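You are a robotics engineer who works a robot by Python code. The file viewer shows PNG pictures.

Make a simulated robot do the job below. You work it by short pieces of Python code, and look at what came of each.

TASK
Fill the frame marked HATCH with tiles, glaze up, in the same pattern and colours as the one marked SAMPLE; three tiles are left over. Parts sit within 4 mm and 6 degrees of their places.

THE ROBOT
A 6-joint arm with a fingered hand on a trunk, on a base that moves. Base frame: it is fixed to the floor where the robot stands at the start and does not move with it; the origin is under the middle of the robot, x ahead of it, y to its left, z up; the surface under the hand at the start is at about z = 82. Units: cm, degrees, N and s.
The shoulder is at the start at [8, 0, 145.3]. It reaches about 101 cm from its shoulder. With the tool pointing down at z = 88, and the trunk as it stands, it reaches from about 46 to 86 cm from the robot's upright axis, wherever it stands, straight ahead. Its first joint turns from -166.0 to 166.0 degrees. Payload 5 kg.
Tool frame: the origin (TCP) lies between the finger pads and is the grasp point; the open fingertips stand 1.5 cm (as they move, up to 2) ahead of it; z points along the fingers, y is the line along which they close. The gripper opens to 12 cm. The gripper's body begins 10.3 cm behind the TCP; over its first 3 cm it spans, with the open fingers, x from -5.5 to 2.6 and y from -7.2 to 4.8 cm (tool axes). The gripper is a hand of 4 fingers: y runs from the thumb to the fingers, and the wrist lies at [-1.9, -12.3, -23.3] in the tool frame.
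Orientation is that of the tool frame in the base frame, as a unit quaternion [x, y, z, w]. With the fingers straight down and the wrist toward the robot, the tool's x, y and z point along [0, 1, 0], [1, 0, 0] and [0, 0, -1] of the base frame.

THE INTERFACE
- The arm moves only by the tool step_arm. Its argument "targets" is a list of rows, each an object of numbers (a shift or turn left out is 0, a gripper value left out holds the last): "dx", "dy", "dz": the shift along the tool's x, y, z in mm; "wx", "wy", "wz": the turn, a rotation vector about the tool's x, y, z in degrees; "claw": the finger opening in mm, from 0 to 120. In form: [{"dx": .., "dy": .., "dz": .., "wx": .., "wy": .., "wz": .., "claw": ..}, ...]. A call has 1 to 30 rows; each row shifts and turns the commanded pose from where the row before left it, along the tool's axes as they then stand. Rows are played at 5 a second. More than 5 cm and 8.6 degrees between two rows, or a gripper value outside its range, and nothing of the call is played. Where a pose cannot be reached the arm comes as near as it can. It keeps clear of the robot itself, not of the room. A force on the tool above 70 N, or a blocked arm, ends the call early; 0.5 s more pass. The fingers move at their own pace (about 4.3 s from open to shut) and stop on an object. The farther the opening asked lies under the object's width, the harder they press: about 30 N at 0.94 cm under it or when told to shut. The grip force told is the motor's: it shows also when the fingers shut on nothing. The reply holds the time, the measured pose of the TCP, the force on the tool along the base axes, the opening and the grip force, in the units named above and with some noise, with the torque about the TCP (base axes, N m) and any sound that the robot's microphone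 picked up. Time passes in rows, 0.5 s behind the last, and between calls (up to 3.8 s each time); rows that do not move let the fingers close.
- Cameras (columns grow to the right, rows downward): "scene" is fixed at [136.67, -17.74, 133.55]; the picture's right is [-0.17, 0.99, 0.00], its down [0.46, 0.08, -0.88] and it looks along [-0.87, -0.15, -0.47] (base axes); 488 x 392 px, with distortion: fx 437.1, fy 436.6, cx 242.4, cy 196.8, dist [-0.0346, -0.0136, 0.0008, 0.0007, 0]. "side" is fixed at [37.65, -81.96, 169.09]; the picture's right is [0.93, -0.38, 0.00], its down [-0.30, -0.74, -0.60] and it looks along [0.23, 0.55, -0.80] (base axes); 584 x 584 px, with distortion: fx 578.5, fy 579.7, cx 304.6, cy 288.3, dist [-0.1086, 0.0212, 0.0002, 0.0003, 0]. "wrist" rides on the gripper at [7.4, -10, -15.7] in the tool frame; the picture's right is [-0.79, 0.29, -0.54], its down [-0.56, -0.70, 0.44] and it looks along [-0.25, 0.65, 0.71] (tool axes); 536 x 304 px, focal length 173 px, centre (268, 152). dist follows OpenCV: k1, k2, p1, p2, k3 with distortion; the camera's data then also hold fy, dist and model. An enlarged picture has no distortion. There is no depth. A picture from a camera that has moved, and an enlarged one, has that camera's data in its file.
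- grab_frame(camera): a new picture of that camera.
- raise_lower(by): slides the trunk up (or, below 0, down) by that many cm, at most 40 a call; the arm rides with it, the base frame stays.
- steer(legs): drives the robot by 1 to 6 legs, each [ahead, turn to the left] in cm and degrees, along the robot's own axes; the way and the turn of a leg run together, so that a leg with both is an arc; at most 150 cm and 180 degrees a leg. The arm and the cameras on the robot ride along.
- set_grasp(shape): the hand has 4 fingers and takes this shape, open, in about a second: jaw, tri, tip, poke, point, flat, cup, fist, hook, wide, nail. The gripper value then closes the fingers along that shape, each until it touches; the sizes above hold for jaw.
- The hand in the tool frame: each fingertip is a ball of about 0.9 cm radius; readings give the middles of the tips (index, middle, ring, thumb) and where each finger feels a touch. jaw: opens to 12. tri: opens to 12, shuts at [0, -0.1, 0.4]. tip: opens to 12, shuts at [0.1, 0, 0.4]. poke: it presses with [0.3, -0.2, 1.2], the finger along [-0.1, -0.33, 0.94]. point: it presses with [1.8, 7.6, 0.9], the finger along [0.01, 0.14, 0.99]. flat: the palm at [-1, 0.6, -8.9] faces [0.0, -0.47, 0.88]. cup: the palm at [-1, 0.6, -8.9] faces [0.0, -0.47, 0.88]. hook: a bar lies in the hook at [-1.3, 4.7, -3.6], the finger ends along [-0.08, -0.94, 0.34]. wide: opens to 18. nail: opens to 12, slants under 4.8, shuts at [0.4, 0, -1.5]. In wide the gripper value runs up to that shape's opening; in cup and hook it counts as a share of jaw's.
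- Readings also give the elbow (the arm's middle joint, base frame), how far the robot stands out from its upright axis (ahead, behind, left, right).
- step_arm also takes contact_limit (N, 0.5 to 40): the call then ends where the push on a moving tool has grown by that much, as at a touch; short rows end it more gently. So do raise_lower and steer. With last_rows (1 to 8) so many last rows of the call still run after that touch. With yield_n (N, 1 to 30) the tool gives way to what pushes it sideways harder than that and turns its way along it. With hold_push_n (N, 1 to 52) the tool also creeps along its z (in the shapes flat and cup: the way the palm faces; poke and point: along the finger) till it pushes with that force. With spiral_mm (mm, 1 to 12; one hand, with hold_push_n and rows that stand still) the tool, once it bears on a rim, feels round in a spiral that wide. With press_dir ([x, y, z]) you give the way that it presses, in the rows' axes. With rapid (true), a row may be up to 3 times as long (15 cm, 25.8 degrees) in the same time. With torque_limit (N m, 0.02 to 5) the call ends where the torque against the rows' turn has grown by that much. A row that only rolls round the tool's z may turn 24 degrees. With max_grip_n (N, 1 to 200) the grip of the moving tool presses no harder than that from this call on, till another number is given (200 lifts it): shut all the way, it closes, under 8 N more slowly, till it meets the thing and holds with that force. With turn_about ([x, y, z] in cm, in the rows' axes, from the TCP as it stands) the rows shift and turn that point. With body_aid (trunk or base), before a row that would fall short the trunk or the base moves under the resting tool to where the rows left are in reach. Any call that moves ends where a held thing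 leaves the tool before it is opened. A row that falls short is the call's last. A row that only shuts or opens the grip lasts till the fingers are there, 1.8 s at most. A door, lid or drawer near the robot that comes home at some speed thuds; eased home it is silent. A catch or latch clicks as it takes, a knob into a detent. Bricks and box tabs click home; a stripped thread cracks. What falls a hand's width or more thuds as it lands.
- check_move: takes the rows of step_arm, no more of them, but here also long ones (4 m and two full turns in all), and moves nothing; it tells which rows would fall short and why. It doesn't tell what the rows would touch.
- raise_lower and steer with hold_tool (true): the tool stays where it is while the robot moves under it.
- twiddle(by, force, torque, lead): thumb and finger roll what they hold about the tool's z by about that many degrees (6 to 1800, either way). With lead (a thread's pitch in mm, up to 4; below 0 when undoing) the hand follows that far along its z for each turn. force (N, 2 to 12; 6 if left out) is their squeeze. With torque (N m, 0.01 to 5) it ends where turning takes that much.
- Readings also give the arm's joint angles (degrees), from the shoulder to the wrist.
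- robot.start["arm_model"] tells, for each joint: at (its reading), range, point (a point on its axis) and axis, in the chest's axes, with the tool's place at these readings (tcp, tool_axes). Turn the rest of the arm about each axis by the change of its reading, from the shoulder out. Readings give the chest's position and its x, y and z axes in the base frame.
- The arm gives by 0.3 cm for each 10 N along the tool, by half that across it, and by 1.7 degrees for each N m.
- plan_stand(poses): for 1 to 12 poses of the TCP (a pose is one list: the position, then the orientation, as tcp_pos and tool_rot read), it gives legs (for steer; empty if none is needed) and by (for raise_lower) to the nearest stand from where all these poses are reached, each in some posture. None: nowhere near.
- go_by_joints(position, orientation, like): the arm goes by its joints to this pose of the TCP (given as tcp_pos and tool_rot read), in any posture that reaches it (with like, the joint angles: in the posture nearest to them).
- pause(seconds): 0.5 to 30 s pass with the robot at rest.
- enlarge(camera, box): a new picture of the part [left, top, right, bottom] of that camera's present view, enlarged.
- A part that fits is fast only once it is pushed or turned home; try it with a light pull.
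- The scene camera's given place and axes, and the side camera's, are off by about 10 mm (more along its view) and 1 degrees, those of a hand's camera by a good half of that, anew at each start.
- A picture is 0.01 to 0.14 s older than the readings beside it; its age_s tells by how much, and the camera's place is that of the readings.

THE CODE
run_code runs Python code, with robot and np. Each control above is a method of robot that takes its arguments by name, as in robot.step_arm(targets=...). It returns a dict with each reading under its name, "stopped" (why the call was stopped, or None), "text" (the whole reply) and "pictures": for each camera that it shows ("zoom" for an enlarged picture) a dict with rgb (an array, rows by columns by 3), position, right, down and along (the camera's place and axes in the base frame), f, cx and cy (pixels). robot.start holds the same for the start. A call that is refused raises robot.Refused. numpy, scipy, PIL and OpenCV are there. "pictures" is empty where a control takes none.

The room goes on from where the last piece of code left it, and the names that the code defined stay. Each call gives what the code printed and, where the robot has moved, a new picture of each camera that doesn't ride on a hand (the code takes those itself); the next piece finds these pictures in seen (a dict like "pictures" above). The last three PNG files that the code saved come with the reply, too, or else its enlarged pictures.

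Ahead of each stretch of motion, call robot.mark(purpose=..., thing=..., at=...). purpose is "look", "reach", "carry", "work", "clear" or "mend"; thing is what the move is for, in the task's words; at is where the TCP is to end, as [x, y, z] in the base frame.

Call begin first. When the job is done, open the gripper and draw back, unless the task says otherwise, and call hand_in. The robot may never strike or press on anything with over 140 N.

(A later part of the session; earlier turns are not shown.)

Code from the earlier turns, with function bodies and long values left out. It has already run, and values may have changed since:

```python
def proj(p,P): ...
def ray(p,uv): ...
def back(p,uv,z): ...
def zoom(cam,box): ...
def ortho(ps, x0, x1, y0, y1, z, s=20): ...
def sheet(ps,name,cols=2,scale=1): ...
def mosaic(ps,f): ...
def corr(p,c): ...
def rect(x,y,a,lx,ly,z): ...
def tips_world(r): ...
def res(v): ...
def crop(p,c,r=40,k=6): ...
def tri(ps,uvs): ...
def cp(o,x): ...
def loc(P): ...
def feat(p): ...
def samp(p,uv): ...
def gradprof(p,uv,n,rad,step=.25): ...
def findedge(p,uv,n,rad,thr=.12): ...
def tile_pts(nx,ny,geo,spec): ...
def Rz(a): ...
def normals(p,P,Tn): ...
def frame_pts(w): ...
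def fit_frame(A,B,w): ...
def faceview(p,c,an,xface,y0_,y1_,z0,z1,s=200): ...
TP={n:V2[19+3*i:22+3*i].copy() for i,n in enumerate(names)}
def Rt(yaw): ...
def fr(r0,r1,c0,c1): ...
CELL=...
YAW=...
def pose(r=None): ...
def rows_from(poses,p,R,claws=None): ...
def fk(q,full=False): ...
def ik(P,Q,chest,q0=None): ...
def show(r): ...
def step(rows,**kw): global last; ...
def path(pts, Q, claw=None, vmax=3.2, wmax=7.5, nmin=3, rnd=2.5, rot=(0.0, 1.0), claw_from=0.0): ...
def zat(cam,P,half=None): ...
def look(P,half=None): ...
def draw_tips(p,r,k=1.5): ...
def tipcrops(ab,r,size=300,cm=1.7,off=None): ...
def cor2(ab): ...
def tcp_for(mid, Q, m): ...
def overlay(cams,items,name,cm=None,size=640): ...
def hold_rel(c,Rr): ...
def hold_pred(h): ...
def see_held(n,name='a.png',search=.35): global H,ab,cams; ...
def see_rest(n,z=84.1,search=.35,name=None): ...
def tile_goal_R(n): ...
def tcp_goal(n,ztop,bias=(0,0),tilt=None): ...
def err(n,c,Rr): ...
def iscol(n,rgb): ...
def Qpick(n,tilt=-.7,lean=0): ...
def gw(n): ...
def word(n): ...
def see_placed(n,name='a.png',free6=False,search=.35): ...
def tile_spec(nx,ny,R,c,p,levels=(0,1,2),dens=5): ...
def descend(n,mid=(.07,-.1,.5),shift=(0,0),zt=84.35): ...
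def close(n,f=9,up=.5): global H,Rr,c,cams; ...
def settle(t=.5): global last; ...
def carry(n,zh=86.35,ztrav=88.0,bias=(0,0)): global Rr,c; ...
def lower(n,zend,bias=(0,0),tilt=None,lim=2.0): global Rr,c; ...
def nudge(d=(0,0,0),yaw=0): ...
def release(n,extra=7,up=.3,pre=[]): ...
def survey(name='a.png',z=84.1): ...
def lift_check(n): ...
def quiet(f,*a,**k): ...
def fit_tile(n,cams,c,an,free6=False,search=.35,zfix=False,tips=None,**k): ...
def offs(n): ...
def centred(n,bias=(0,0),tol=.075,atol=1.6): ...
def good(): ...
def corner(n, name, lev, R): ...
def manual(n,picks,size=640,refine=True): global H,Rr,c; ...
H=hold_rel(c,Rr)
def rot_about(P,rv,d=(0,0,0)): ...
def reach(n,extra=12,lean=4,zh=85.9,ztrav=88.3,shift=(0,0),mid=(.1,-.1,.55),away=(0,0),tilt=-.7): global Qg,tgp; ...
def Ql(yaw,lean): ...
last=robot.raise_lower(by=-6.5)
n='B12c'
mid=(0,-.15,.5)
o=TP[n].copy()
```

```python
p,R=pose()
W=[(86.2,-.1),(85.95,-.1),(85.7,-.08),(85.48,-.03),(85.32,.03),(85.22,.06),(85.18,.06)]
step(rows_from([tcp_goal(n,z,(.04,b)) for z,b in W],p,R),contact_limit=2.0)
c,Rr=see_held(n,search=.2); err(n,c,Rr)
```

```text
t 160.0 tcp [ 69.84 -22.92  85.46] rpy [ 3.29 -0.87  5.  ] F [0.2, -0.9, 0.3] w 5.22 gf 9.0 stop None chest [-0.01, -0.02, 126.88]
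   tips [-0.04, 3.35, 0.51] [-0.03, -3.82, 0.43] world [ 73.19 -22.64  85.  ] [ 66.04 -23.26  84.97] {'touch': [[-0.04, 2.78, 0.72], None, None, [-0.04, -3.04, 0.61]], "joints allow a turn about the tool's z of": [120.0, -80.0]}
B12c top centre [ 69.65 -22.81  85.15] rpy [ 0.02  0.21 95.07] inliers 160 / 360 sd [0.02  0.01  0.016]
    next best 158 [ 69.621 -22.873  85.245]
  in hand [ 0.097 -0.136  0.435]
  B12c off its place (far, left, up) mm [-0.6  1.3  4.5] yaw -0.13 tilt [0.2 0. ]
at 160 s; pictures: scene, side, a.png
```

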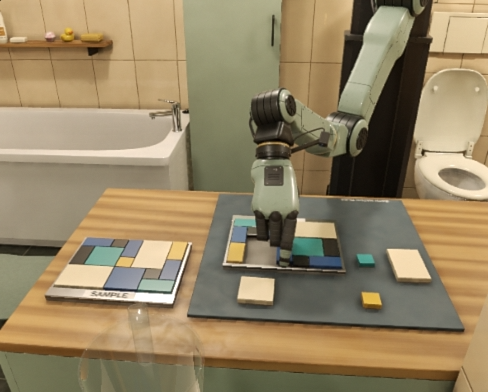

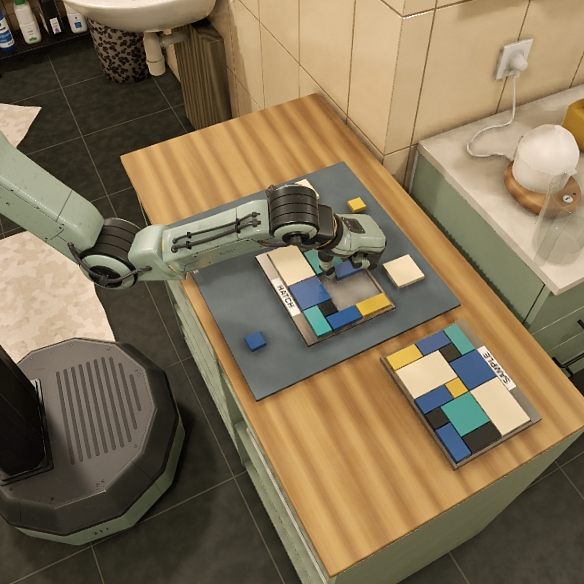

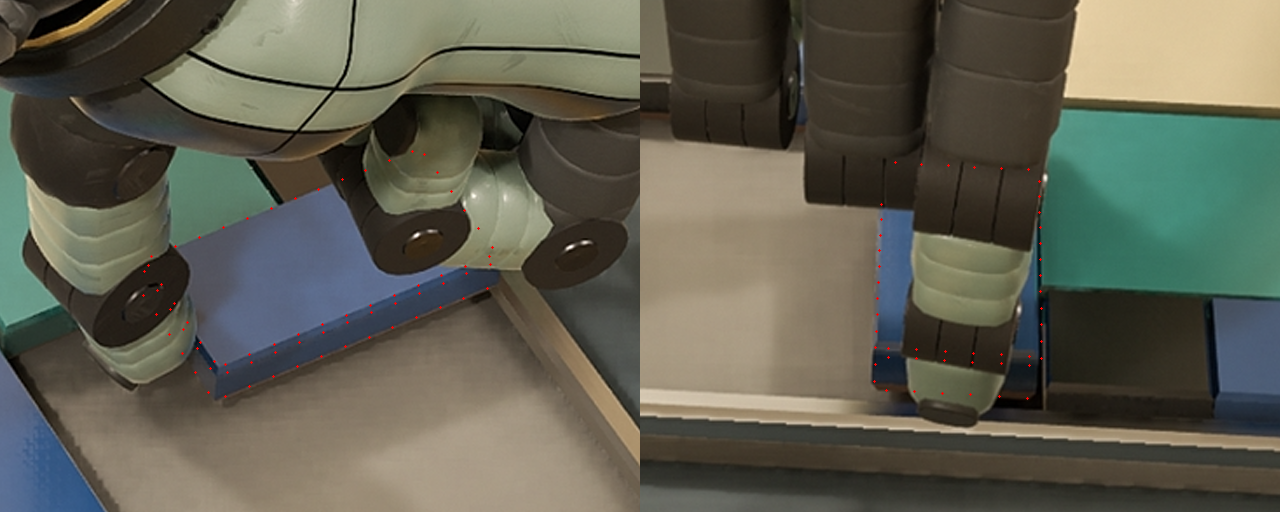

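```python
release(n,extra=3,up=0,pre=nudge((.12,-.02,0))+[{}])
see_placed('B22',None); see_placed('T22',None)
```

```text
t 161.8 tcp [ 69.94 -22.86  85.52] rpy [ 3.29 -0.87  5.  ] F [-0.7, -0.2, 0.4] w 6.21 gf 0.1 stop None chest [-0.01, -0.01, 126.88]
   tips [0.07, 3.99, 0.53] [0.03, -4.23, 0.38] world [ 73.91 -22.41  85.06] [ 65.73 -23.18  85.08] {'mean force': [0.05, -0.13, -0.16], "joints allow a turn about the tool's z of": [120.0, -80.0]}
B12c top centre [ 69.769 -22.892  84.695] rpy [ 0.    0.   95.48] inliers 159 / 360 sd [0.008 0.004 0.   ]
    next best 138 [ 69.891 -22.878  84.695]
  B12c off its place (far, left, up) mm [ 0.5  0.4 -0.1] yaw 0.28 tilt [0. 0.]
B22 top centre [ 60.943 -25.266  84.695] rpy [0.  0.  5.2] inliers 221 / 504 sd [0.004 0.004 0.   ]
    next best 149 [ 60.929 -25.107  84.695]
  B22 off its place (far, left, up) mm [ 0.5 -0.2 -0.1] yaw 0.0 tilt [0. 0.]
T22 top centre [ 66.499 -18.75   84.695] rpy [  0.     0.   -84.89] inliers 266 / 504 sd [0.004 0.006 0.   ]
    next best 218 [ 66.483 -18.572  84.695]
  T22 off its place (far, left, up) mm [ 1.7 -0.4 -0.1] yaw -0.09 tilt [0. 0.]
at 162 s; pictures: scene, side, b.png
```

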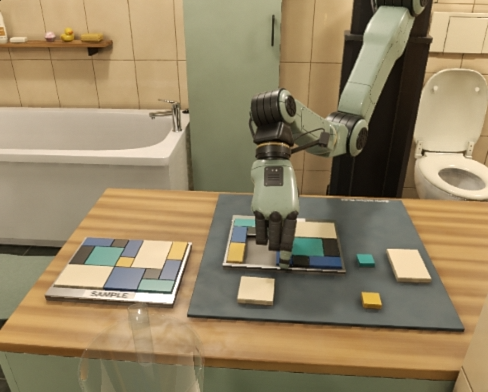

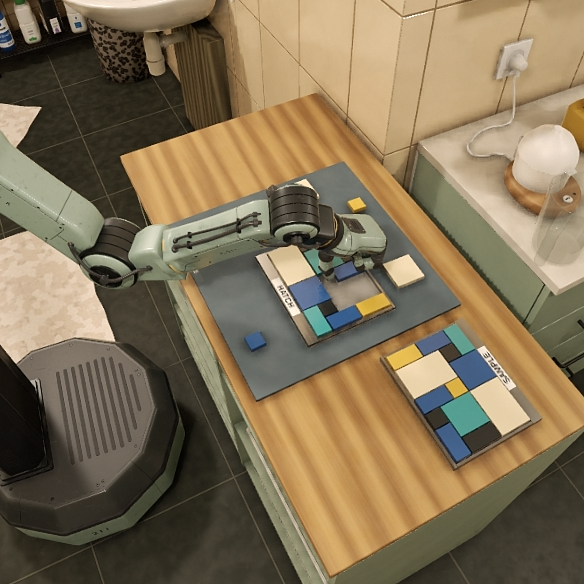

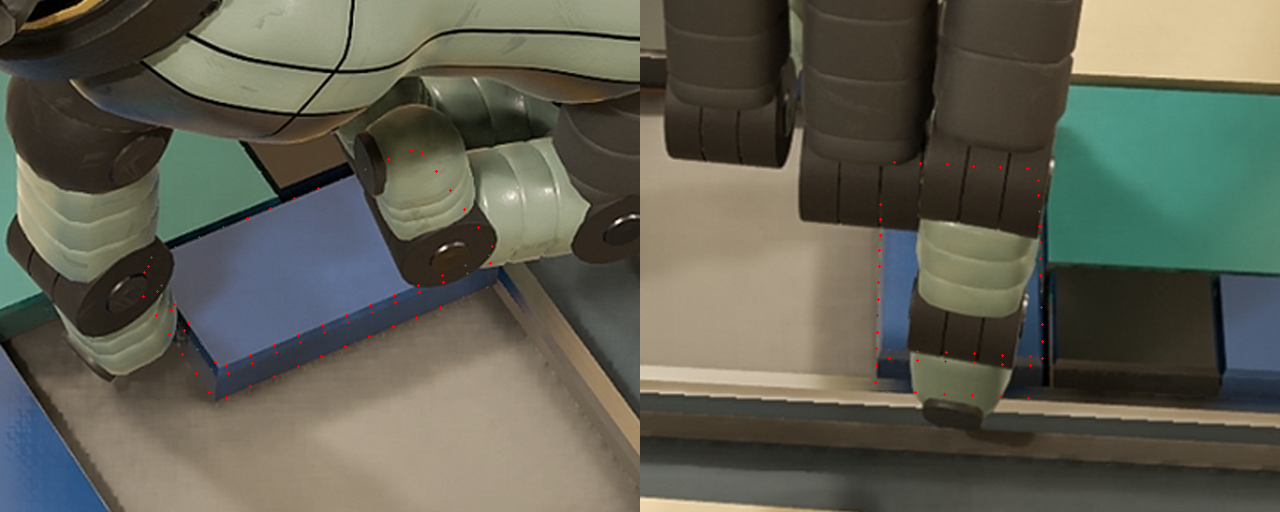

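```python
n='C23'; YAW[n]=(0,0); o=TP[n].copy(); see_rest(n); print(TP[n]-o); mid=(0,-.15,.45); reach(n,extra=11,mid=mid,lean=2,ztrav=88.0)
see_placed('B12c',None,free6=True); see_rest(n); print(TP[n]-o)
```

```text
C23 top centre [67.707 -0.049 84.1  ] rpy [0.   0.   6.69] inliers 409 / 720 sd [0.005 0.002 0.   ]
    next best 270 [67.721 -0.177 84.1  ]
[ 0.019 -0.004 -0.015]
t 164.5 tcp [68.03 -0.26 85.81] rpy [ 1.9  -0.76  6.63] F [-0.4, 0.3, -0.1] w 10.14 gf 0.0 stop None chest [-0.02, 0.0, 126.88]
   tips [-0.02, 5.84, 0.47] [-0.06, -5.95, 0.36] world [73.84  0.41 85.42] [62.13 -0.99 85.37] {"joints allow a turn about the tool's z of": [80.0, -80.0]}
t 165.0 tcp [68.03 -0.27 85.83] rpy [ 1.97 -1.01  6.63] F [0.8, 0.1, 1.1] w 10.14 gf 0.1 stop None chest [-0.02, 0.0, 126.88]
   tips [-0.02, 5.84, 0.47] [-0.06, -5.95, 0.36] world [73.84  0.4  85.46] [62.13 -1.   85.36] {'mean force': [-0.03, -0.13, -0.49]}
B12c top centre [ 69.767 -22.886  84.682] rpy [ 0.07  0.08 95.5 ] inliers 317 / 360 sd [0.004 0.005 0.005]
    next best 277 [ 69.666 -22.859  84.616]
  B12c off its place (far, left, up) mm [ 0.5  0.5 -0.2] yaw 0.3 tilt [0.1 0.1]
C23 top centre [67.691 -0.048 84.1  ] rpy [0.   0.   6.67] inliers 512 / 720 sd [0.005 0.002 0.   ]
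    next best 397 [67.818 -0.033 84.1  ]
[ 0.003 -0.002 -0.036]
at 165 s; pictures: scene, side, a.png, b.png
```

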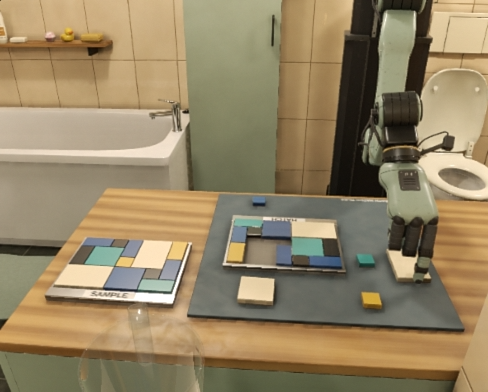

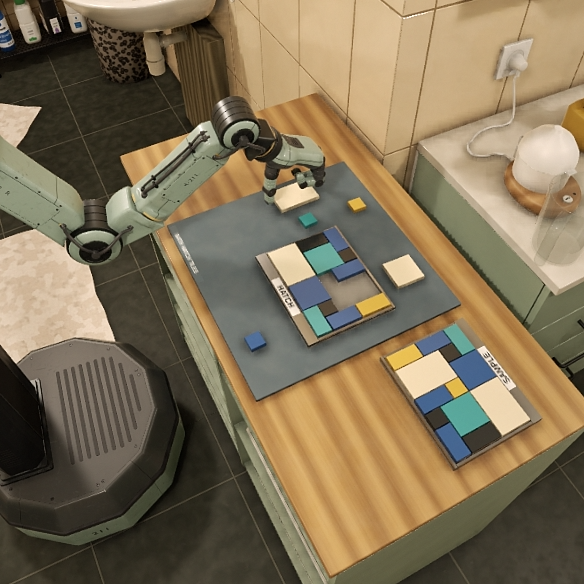

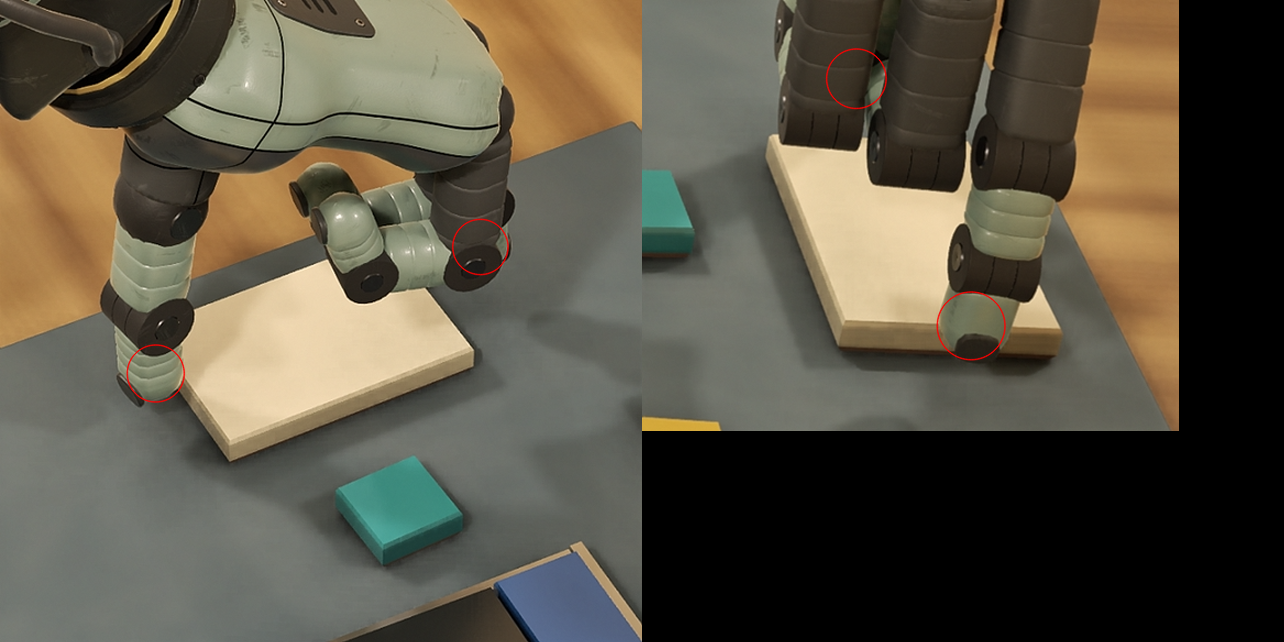

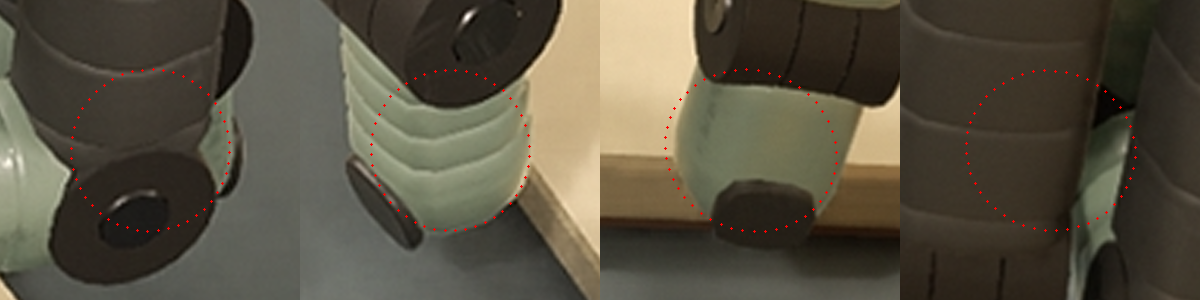

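```python
descend(n,mid=mid,shift=(.05,-.07),zt=84.3); close(n,f=12,up=.3)
if good() and last['touch'][0][2]+last['touch'][3][2]<1.35 and abs(H[0][0])<.3: carry(n,zh=86.6,ztrav=88.0)
```

```text
t 167.4 tcp [68.    0.12 84.17] rpy [ 1.85 -0.35  6.64] F [0.2, 0.5, 1.2] w 10.13 gf 0.1 stop stopped in row 10: the force on the tool changed by as much as was asked; the commanded pose now lies on the row's line, as far along as the tool got chest [-0.03, 0.0, 126.87]
   tips [-0.02, 5.84, 0.47] [-0.06, -5.95, 0.36] world [73.8   0.79 83.74] [62.1  -0.62 83.77] {'touch': [None, None, None, [0.06, -5.96, 1.28]], "joints allow a turn about the tool's z of": [90.0, -90.0], 'stopped in row 10': "the force on the tool changed by as much as was asked; the commanded pose now lies on the row's line, as far along as the tool got"}
t 169.2 tcp [67.85  0.04 84.12] rpy [ 1.85 -0.35  6.64] F [-1.0, -1.7, 0.7] w 8.68 gf 11.9 stop None chest [-0.03, -0.01, 126.88]
   tips [-0.04, 5.0, 0.42] [0.0, -5.35, 0.36] world [72.82  0.59 83.73] [62.54 -0.57 83.73] {'mean force': [-0.51, -0.05, 0.58], 'touch': [[0.11, 4.58, 0.59], None, None, [-0.1, -4.62, 0.48]], "joints allow a turn about the tool's z of": [90.0, -90.0]}
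C23 top centre [67.809 -0.022 84.1  ] rpy [0.   0.   6.88] inliers 439 / 720 sd [0.005 0.003 0.   ]
    next best 347 [67.938 -0.007 84.1  ]
  in hand [-0.068  0.001  0.138]
t 172.6 tcp [ 68.77 -27.47  86.56] rpy [ 1.94 -0.25  5.35] F [0.2, -0.1, -1.5] w 8.67 gf 12.2 stop None chest [-0.0, -0.01, 126.88]
   tips [-0.04, 5.0, 0.42] [-0.04, -5.15, 0.43] world [ 73.75 -27.03  86.16] [ 63.65 -27.98  86.11] {'touch': [[0.0, 4.43, 0.52], None, None, [0.04, -4.54, 0.56]], "joints allow a turn about the tool's z of": [130.0, -70.0]}
t 173.1 tcp [ 68.79 -27.46  86.6 ] rpy [ 1.77 -0.25  5.35] F [-0.8, -0.2, -1.8] w 8.67 gf 11.9 stop None chest [-0.0, -0.02, 126.88]
   tips [-0.04, 5.0, 0.42] [-0.04, -5.15, 0.43] world [ 73.77 -27.02  86.2 ] [ 63.67 -27.97  86.15] {'mean force': [-0.05, -0.01, -0.99], 'touch': [[0.01, 4.42, 0.49], None, None, [0.01, -4.42, 0.49]]}
C23 top centre [ 68.705 -27.517  86.454] rpy [ 0.44 -0.36  5.64] inliers 324 / 612 sd [0.011 0.005 0.014]
    next best 289 [ 68.599 -27.513  86.402]
  in hand [-0.062 -0.041  0.264]
  C23 off its place (far, left, up) mm [ 0.7  0.3 17.5] yaw 0.45 tilt [-0.4  0.4]
at 173 s; pictures: scene, side, a.png
```

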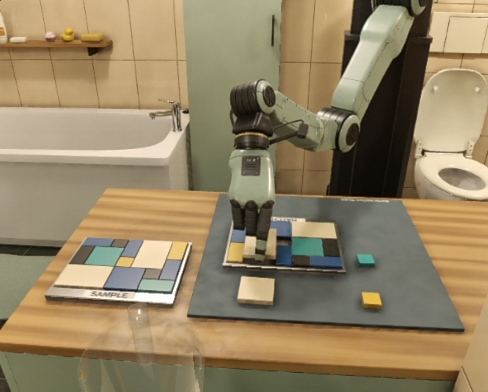

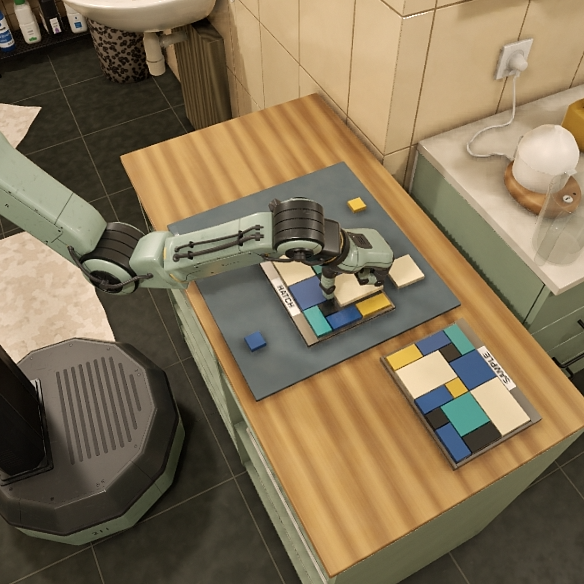

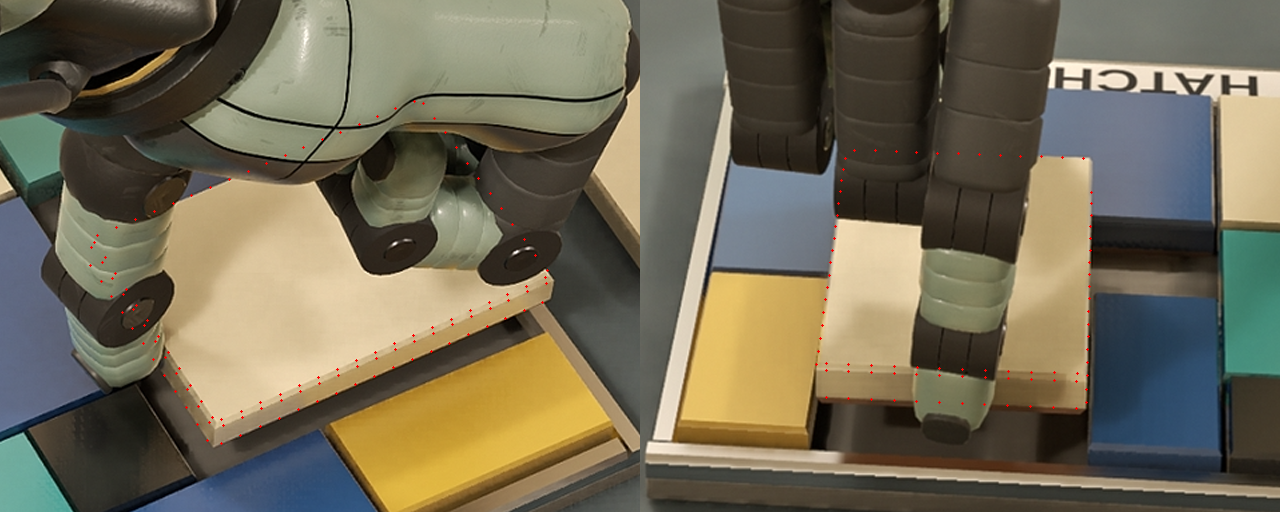

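```python
lower(n,85.6,bias=(.05,.04),tilt=(0,2.5,0))
```

```text
t 174.5 tcp [ 68.85 -27.33  85.73] rpy [1.64 2.45 4.42] F [0.8, 0.1, -1.3] w 8.63 gf 12.2 stop None chest [-0.0, -0.02, 126.88]
   tips [-0.04, 5.0, 0.42] [0.13, -5.19, 0.34] world [ 73.81 -26.97  85.1 ] [ 63.66 -27.59  85.62] {'touch': [[0.05, 4.46, 0.48], None, None, [0.2, -4.51, 0.46]], "joints allow a turn about the tool's z of": [140.0, -70.0]}
C23 top centre [ 68.684 -27.39   85.59 ] rpy [0.37 2.63 4.06] inliers 310 / 612 sd [0.008 0.004 0.007]
    next best 252 [ 68.821 -27.379  85.58 ]
  in hand [-0.058 -0.109  0.264]
  C23 off its place (far, left, up) mm [0.6 1.6 8.9] yaw -1.14 tilt [2.6 0.4]
at 175 s; pictures: scene, side, a.png
```

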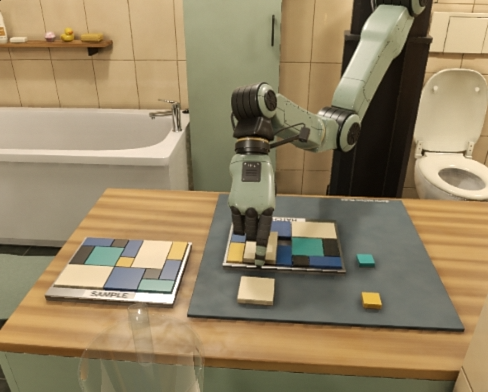

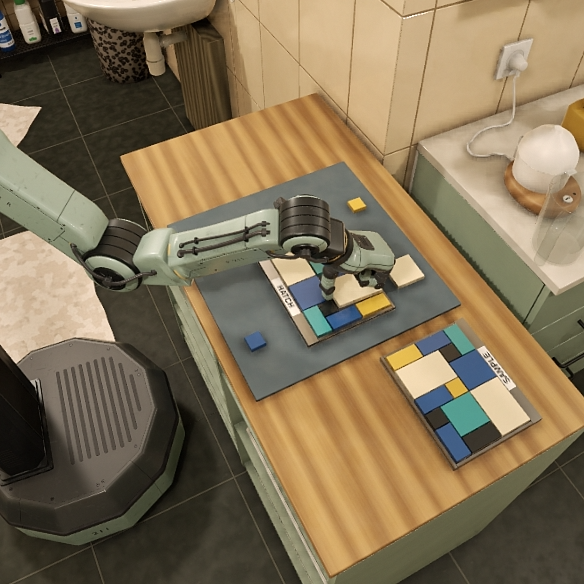

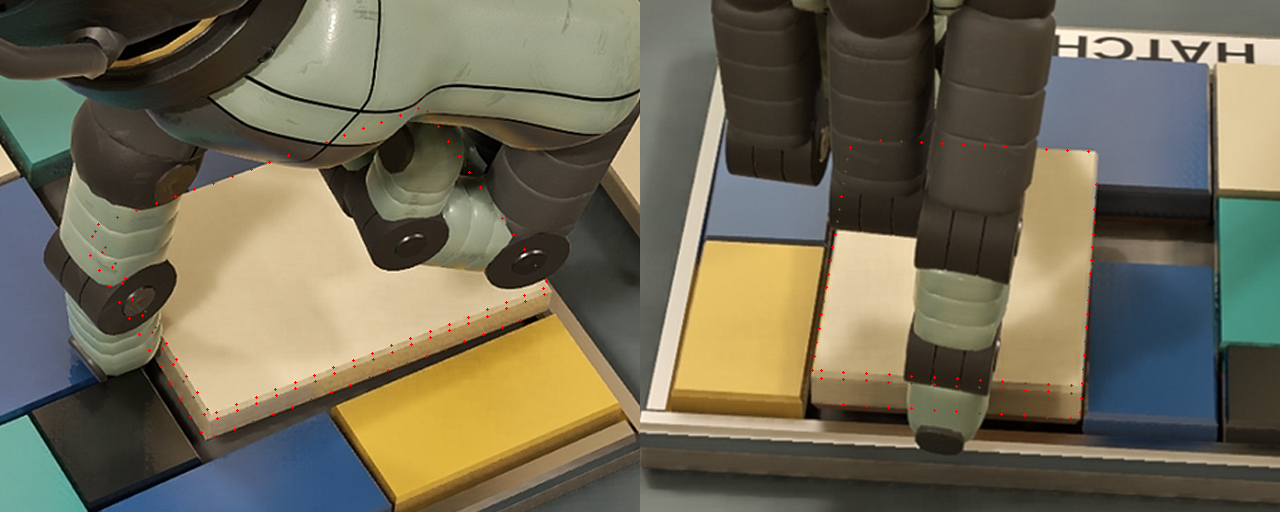

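```python
step(nudge((0,-.09,0),.9)); c,Rr=see_held(n,search=.2); err(n,c,Rr)
if centred(n,(.05,.04),tol=.1,atol=.9): release(n,extra=5,up=0)
```

```text
t 175.0 tcp [ 68.75 -27.57  85.76] rpy [1.49 2.45 5.38] F [-0.2, -0.8, -1.1] w 8.63 gf 12.7 stop None chest [-0.0, -0.03, 126.88]
   tips [-0.04, 5.0, 0.42] [0.13, -5.19, 0.34] world [ 73.71 -27.13  85.13] [ 63.56 -27.92  85.65] {'touch': [[0.05, 4.45, 0.5], None, None, [0.13, -4.47, 0.46]], "joints allow a turn about the tool's z of": [140.0, -70.0]}
C23 top centre [ 68.613 -27.534  85.598] rpy [0.36 2.46 5.01] inliers 311 / 612 sd [0.011 0.005 0.009]
    next best 261 [ 68.61  -27.589  85.686]
  in hand [ 0.037 -0.071  0.287]
  C23 off its place (far, left, up) mm [-0.2  0.2  9. ] yaw -0.19 tilt [2.5 0.4]
t 176.5 tcp [ 68.76 -27.58  85.74] rpy [1.66 2.44 5.39] F [-0.7, 0.7, -0.6] w 9.54 gf 0.0 stop None chest [-0.01, -0.02, 126.88]
   tips [-0.02, 5.65, 0.49] [-0.02, -5.66, 0.39] world [ 74.36 -27.06  85.01] [ 63.11 -28.12  85.59] {'mean force': [-0.12, 0.18, -0.68], "joints allow a turn about the tool's z of": [140.0, -70.0]}
C23 top centre [ 68.571 -27.625  84.695] rpy [0.   0.   4.97] inliers 242 / 612 sd [0.006 0.003 0.   ]
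    next best 209 [ 68.688 -27.616  84.695]
  C23 off its place (far, left, up) mm [-0.7 -0.6 -0.1] yaw -0.23 tilt [0. 0.]
at 177 s; pictures: scene, side, a.png, b.png
```

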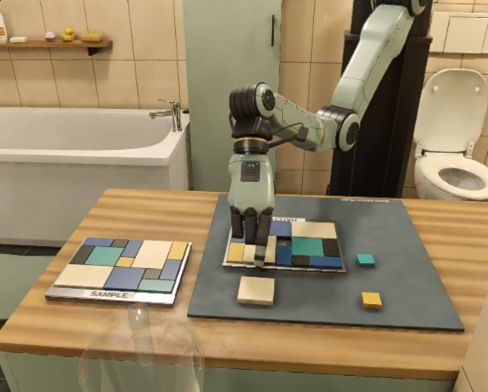

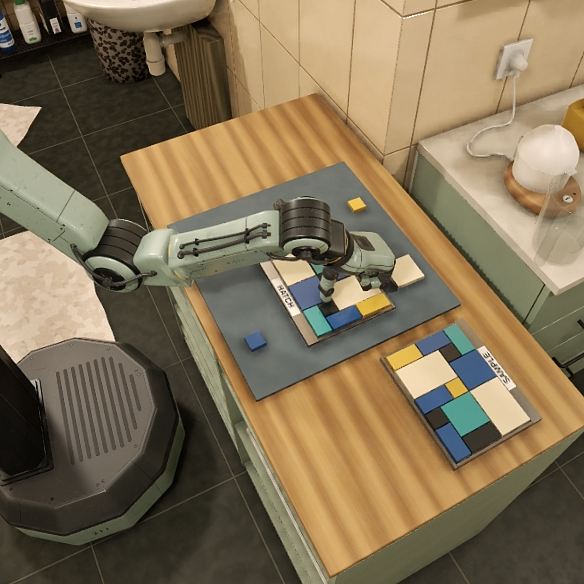

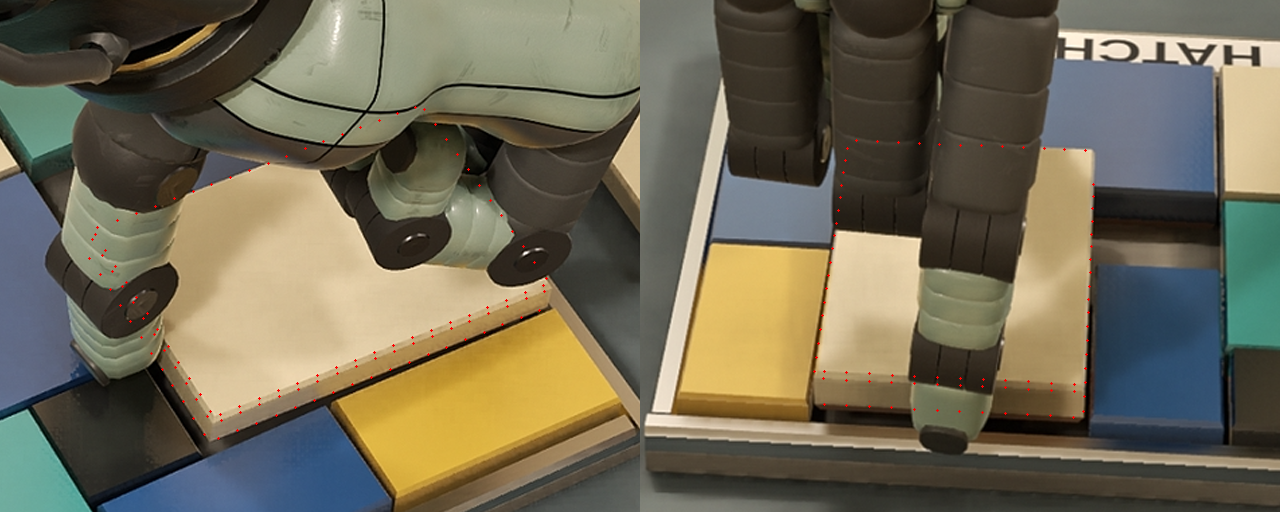

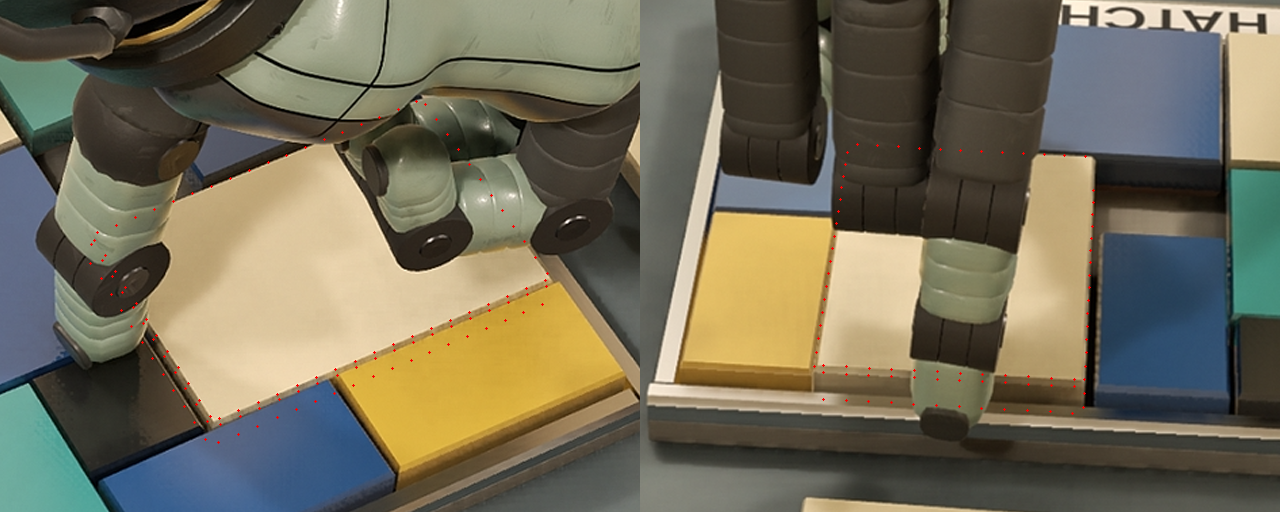

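```python
n='Y11'; o=TP[n].copy(); see_rest(n); print(TP[n]-o); mid=(.1,-.15,.55); reach(n,extra=12,mid=mid,lean=4,ztrav=88.0)
see_rest(n); print(TP[n]-o)
for m in('C23','B12c','B22','T22'): see_placed(m,None,free6=(m=='C23'))
sheet(look([*fr(*CELL[n]),84.7]),'c.png')
```

```text
Y11 top centre [78.77  -7.478 84.1  ] rpy [0.   0.   4.27] inliers 270 / 270 sd [0.004 0.004 0.   ]
    next best 188 [78.777 -7.581 84.1  ]
[ 0.     0.    -0.027]
t 178.9 tcp [78.78 -7.5  85.97] rpy [ 3.79 -0.55  4.28] F [-0.7, 0.5, -0.9] w 3.86 gf 0.0 stop None chest [-0.02, -0.03, 126.88]
   tips [-0.03, 2.94, 0.48] [-0.02, -3.08, 0.41] world [81.72 -7.28 85.52] [75.71 -7.72 85.53] {"joints allow a turn about the tool's z of": [110.0, -70.0]}
t 179.4 tcp [78.79 -7.48 85.99] rpy [ 3.87 -0.63  4.27] F [0.5, -0.4, 0.2] w 3.86 gf 0.1 stop None chest [-0.01, -0.01, 126.88]
   tips [-0.03, 2.94, 0.48] [-0.02, -3.08, 0.41] world [81.73 -7.26 85.54] [75.72 -7.7  85.55] {'mean force': [-0.23, -0.44, -0.1]}
Y11 top centre [78.765 -7.477 84.1  ] rpy [0.   0.   4.38] inliers 187 / 270 sd [0.005 0.004 0.   ]
    next best 151 [78.905 -7.466 84.1  ]
[-0.005  0.001  0.08 ]
C23 top centre [ 68.566 -27.621  84.687] rpy [0.07 0.13 5.04] inliers 436 / 612 sd [0.003 0.004 0.004]
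    next best 356 [ 68.668 -27.661  84.761]
  C23 off its place (far, left, up) mm [-0.8 -0.6 -0.1] yaw -0.15 tilt [0.1 0.1]
B12c top centre [ 69.77  -22.9    84.695] rpy [ 0.    0.   95.36] inliers 284 / 360 sd [0.004 0.004 0.   ]
    next best 199 [ 69.785 -23.065  84.695]
  B12c off its place (far, left, up) mm [ 0.5  0.3 -0.1] yaw 0.16 tilt [0. 0.]
B22 top centre [ 60.889 -25.255  84.695] rpy [0.   0.   4.64] inliers 356 / 504 sd [0.004 0.004 0.   ]
    next best 234 [ 60.876 -25.109  84.695]
  B22 off its place (far, left, up) mm [-0.1 -0.1 -0.1] yaw -0.56 tilt [0. 0.]
T22 top centre [ 66.495 -18.741  84.695] rpy [  0.     0.   -84.94] inliers 384 / 504 sd [0.003 0.005 0.   ]
    next best 283 [ 66.618 -18.734  84.695]
  T22 off its place (far, left, up) mm [ 1.7 -0.3 -0.1] yaw -0.13 tilt [0. 0.]
at 179 s; pictures: scene, side, a.png, b.png, c.png
```

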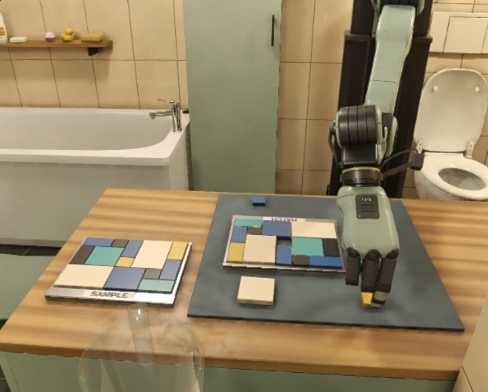

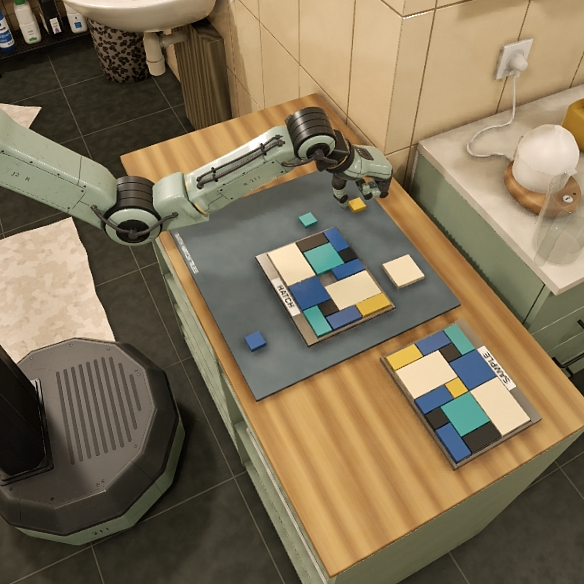

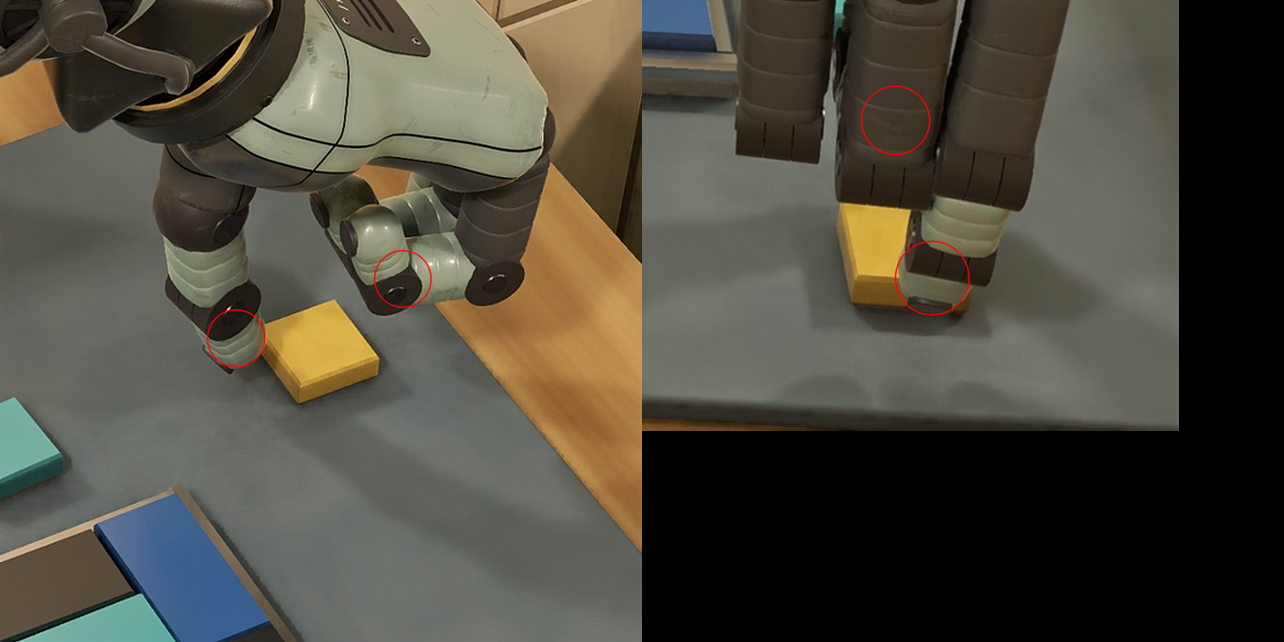

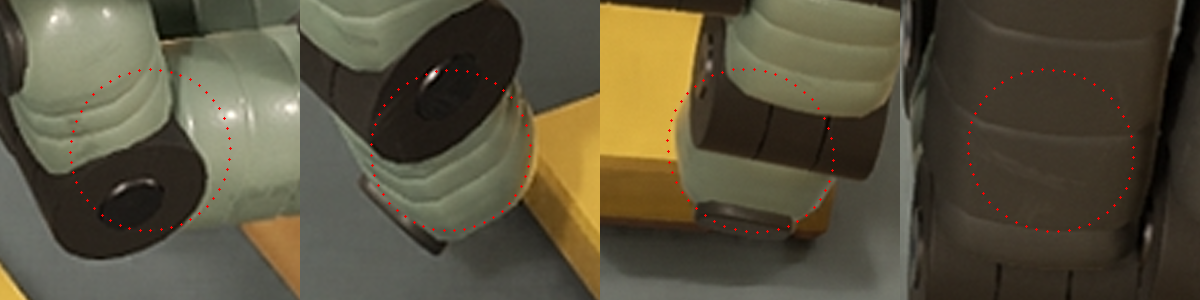

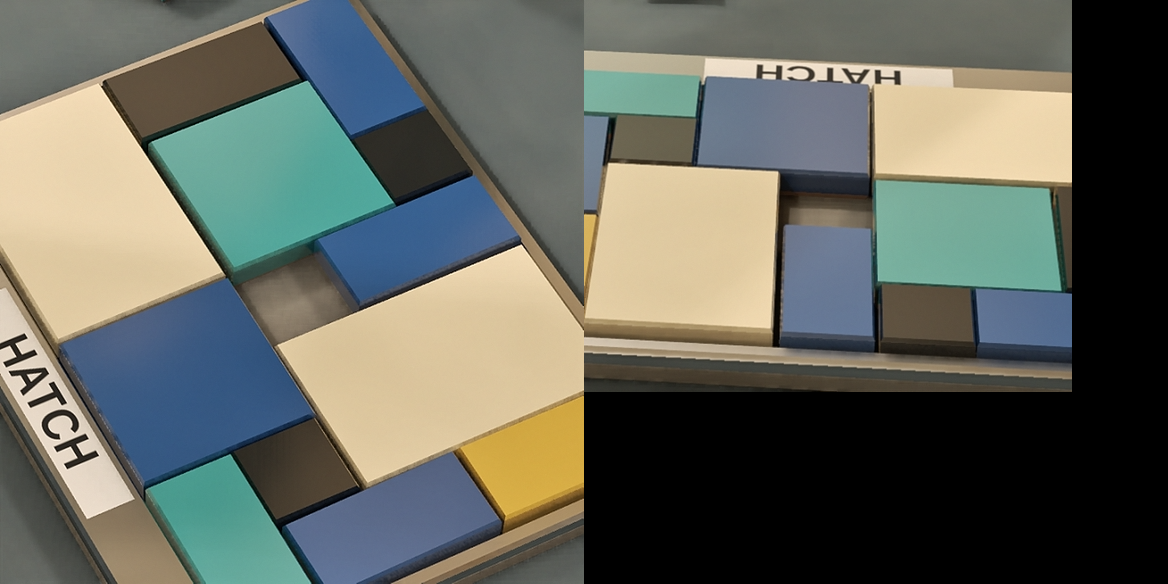

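```python
descend(n,mid=mid,shift=(-.05,0),zt=84.38); close(n,f=9,up=.4)
if good(): carry(n,zh=86.6,bias=(.03,-.04))
```

```text
t 181.3 tcp [79.15 -7.5  84.32] rpy [ 4.02 -0.96  4.26] F [0.1, 0.8, 1.1] w 3.86 gf 0.1 stop stopped in row 7: the force on the tool changed by as much as was asked; the commanded pose now lies on the row's line, as far along as the tool got chest [-0.02, 0.0, 126.88]
   tips [-0.03, 2.94, 0.48] [-0.02, -3.08, 0.41] world [82.09 -7.28 83.89] [76.09 -7.72 83.86] {'touch': [None, None, None, [0.4, -3.47, 1.54]], "joints allow a turn about the tool's z of": [110.0, -60.0], 'stopped in row 7': "the force on the tool changed by as much as was asked; the commanded pose now lies on the row's line, as far along as the tool got"}
t 183.0 tcp [79.13 -7.51 84.32] rpy [ 4.1  -1.04  4.26] F [1.1, 0.6, 0.9] w 2.43 gf 8.6 stop None chest [-0.01, -0.01, 126.88]
   tips [0.22, 1.87, 0.51] [0.01, -2.36, 0.33] world [80.98 -7.12 83.86] [76.78 -7.65 83.95] {'mean force': [-0.22, 0.44, -0.22], 'touch': [[0.09, 1.31, 0.64], None, None, [-0.02, -1.67, 0.65]], "joints allow a turn about the tool's z of": [110.0, -60.0]}
Y11 top centre [78.806 -7.455 84.1  ] rpy [0.   0.   5.91] inliers 129 / 288 sd [0.009 0.005 0.   ]
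    next best 104 [78.956 -7.439 84.1  ]
  in hand [ 0.052 -0.275  0.34 ]
t 185.8 tcp [ 65.75 -23.69  86.88] rpy [ 3.86 -0.78  3.95] F [-1.3, -0.8, 0.5] w 2.23 gf 8.6 stop None chest [0.01, 0.0, 126.88]
   tips [0.22, 1.87, 0.51] [0.0, -2.31, 0.41] world [ 67.6  -23.31  86.41] [ 63.45 -23.82  86.44] {'touch': [[0.15, 1.32, 0.59], None, None, [-0.04, -1.66, 0.68]], "joints allow a turn about the tool's z of": [100.0, -70.0]}
t 186.3 tcp [ 65.76 -23.69  86.92] rpy [ 3.87 -0.78  3.78] F [-0.5, 0.3, -0.2] w 2.23 gf 9.0 stop None chest [-0.01, -0.01, 126.88]
   tips [0.22, 1.87, 0.51] [0.0, -2.31, 0.41] world [ 67.62 -23.31  86.45] [ 63.46 -23.81  86.48] {'mean force': [0.23, -0.34, 0.0], 'touch': [[0.22, 1.29, 0.56], None, None, [-0.07, -1.61, 0.68]]}
Y11 top centre [ 65.378 -23.447  86.576] rpy [-0.06 -1.44  4.64] inliers 110 / 252 sd [0.012 0.006 0.01 ]
    next best 100 [ 65.514 -23.429  86.565]
  in hand [ 0.233 -0.322  0.477]
  Y11 off its place (far, left, up) mm [ 1.3 -1.2 18.8] yaw -0.55 tilt [-1.4 -0.1]
at 186 s; pictures: scene, side, a.png
```

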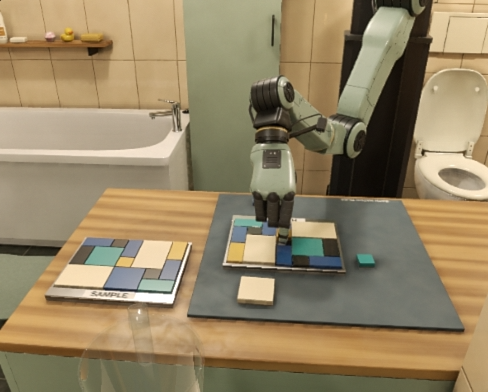

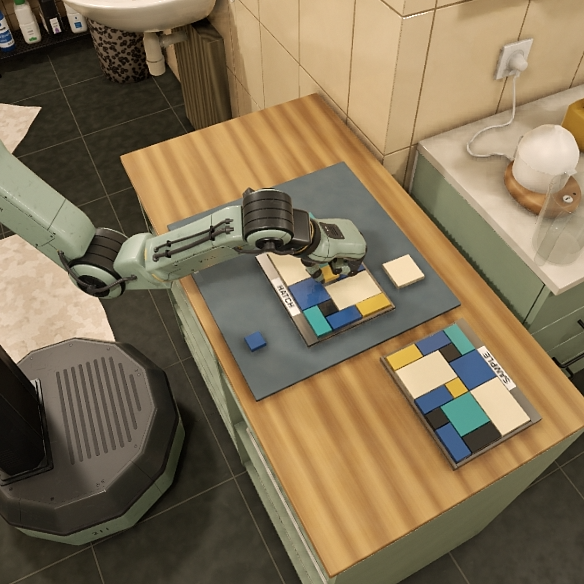

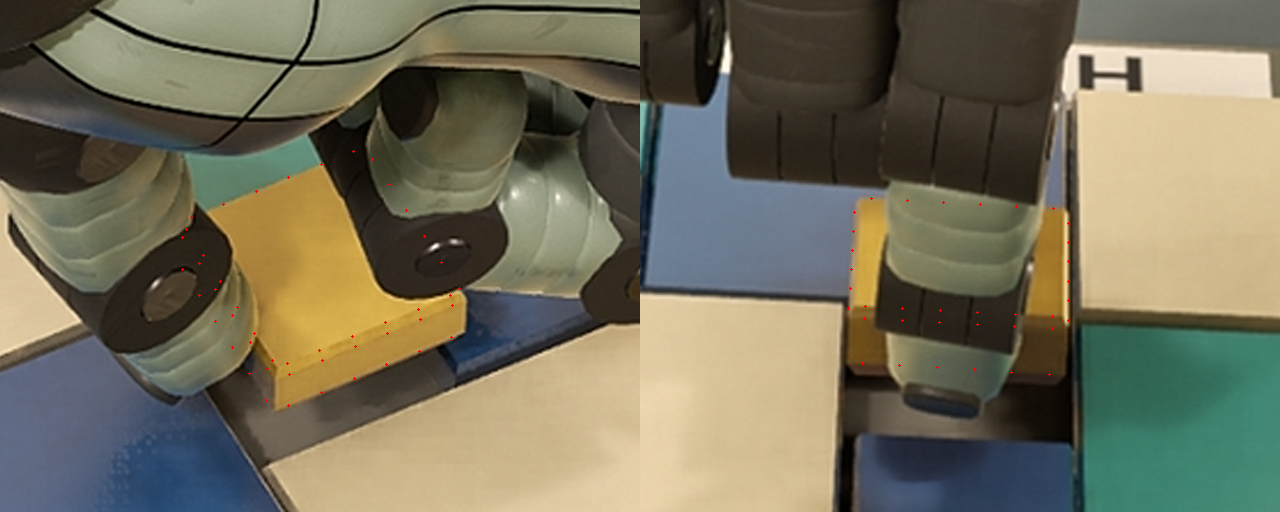

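```python
lower(n,85.8,bias=(.03,-.05),tilt=(0,-.7,0))
```

```text
t 187.6 tcp [ 65.57 -23.58  86.28] rpy [ 4.29 -0.24  4.21] F [-0.6, -0.3, 0.1] w 2.23 gf 9.4 stop None chest [-0.01, -0.02, 126.88]
   tips [0.22, 1.87, 0.51] [0.0, -2.31, 0.41] world [ 67.42 -23.19  85.8 ] [ 63.27 -23.72  85.86] {'touch': [[0.22, 1.33, 0.59], None, None, [-0.04, -1.65, 0.79]], "joints allow a turn about the tool's z of": [100.0, -70.0]}
Y11 top centre [ 65.293 -23.25   85.873] rpy [ 0.54 -0.94  4.91] inliers 102 / 252 sd [0.018 0.009 0.012]
    next best 91 [ 65.411 -23.249  85.901]
  in hand [ 0.305 -0.204  0.551]
  Y11 off its place (far, left, up) mm [ 0.6  0.9 11.7] yaw -0.29 tilt [-0.9  0.5]
at 188 s; pictures: scene, side, a.png
```

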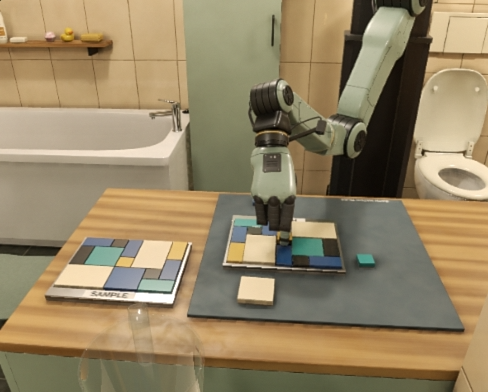

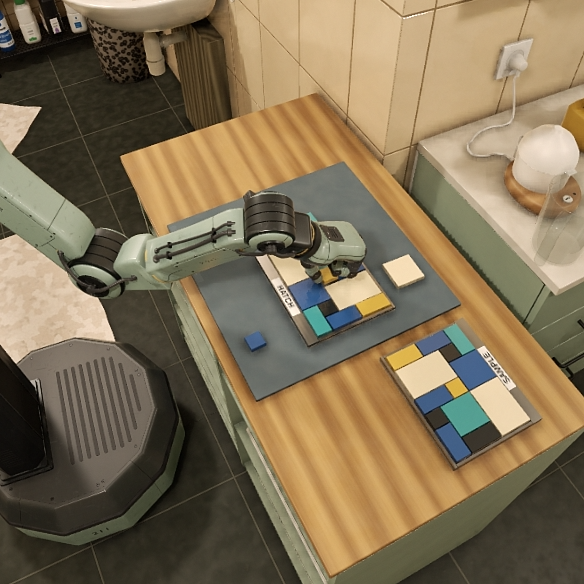

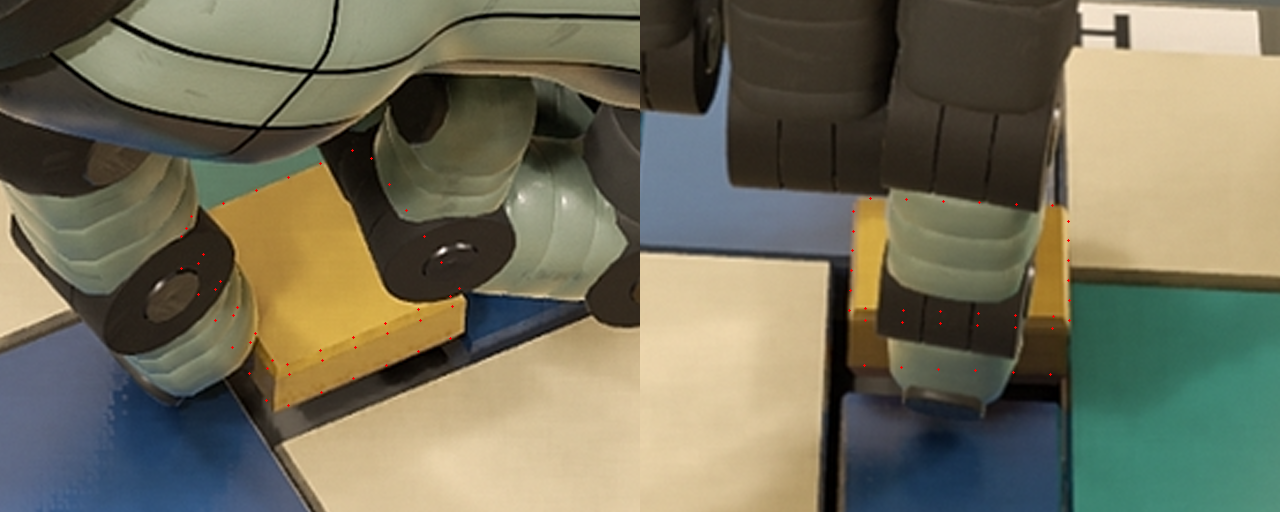

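```python
step(nudge((0,-.05,-.05))); c,Rr=see_held(n,search=.2); err(n,c,Rr)
if centred(n,(.03,-.04),tol=.09,atol=2): release(n,extra=5,up=0)
```

```text
t 188.0 tcp [ 65.59 -23.59  86.28] rpy [ 4.28 -0.4   4.2 ] F [0.2, -0.1, -0.7] w 2.23 gf 8.8 stop None chest [-0.01, -0.01, 126.88]
   tips [0.22, 1.87, 0.51] [0.0, -2.31, 0.41] world [ 67.44 -23.2   85.8 ] [ 63.29 -23.73  85.85] {'touch': [[0.27, 1.29, 0.57], None, None, [-0.01, -1.61, 0.62]], "joints allow a turn about the tool's z of": [100.0, -70.0]}
Y11 top centre [ 65.301 -23.276  85.87 ] rpy [ 0.45 -0.83  5.26] inliers 104 / 252 sd [0.017 0.009 0.012]
    next best 89 [ 65.403 -23.277  85.9  ]
  in hand [ 0.291 -0.219  0.551]
  Y11 off its place (far, left, up) mm [ 0.7  0.6 11.7] yaw 0.06 tilt [-0.8  0.5]
at 188 s; pictures: scene, side, a.png
```

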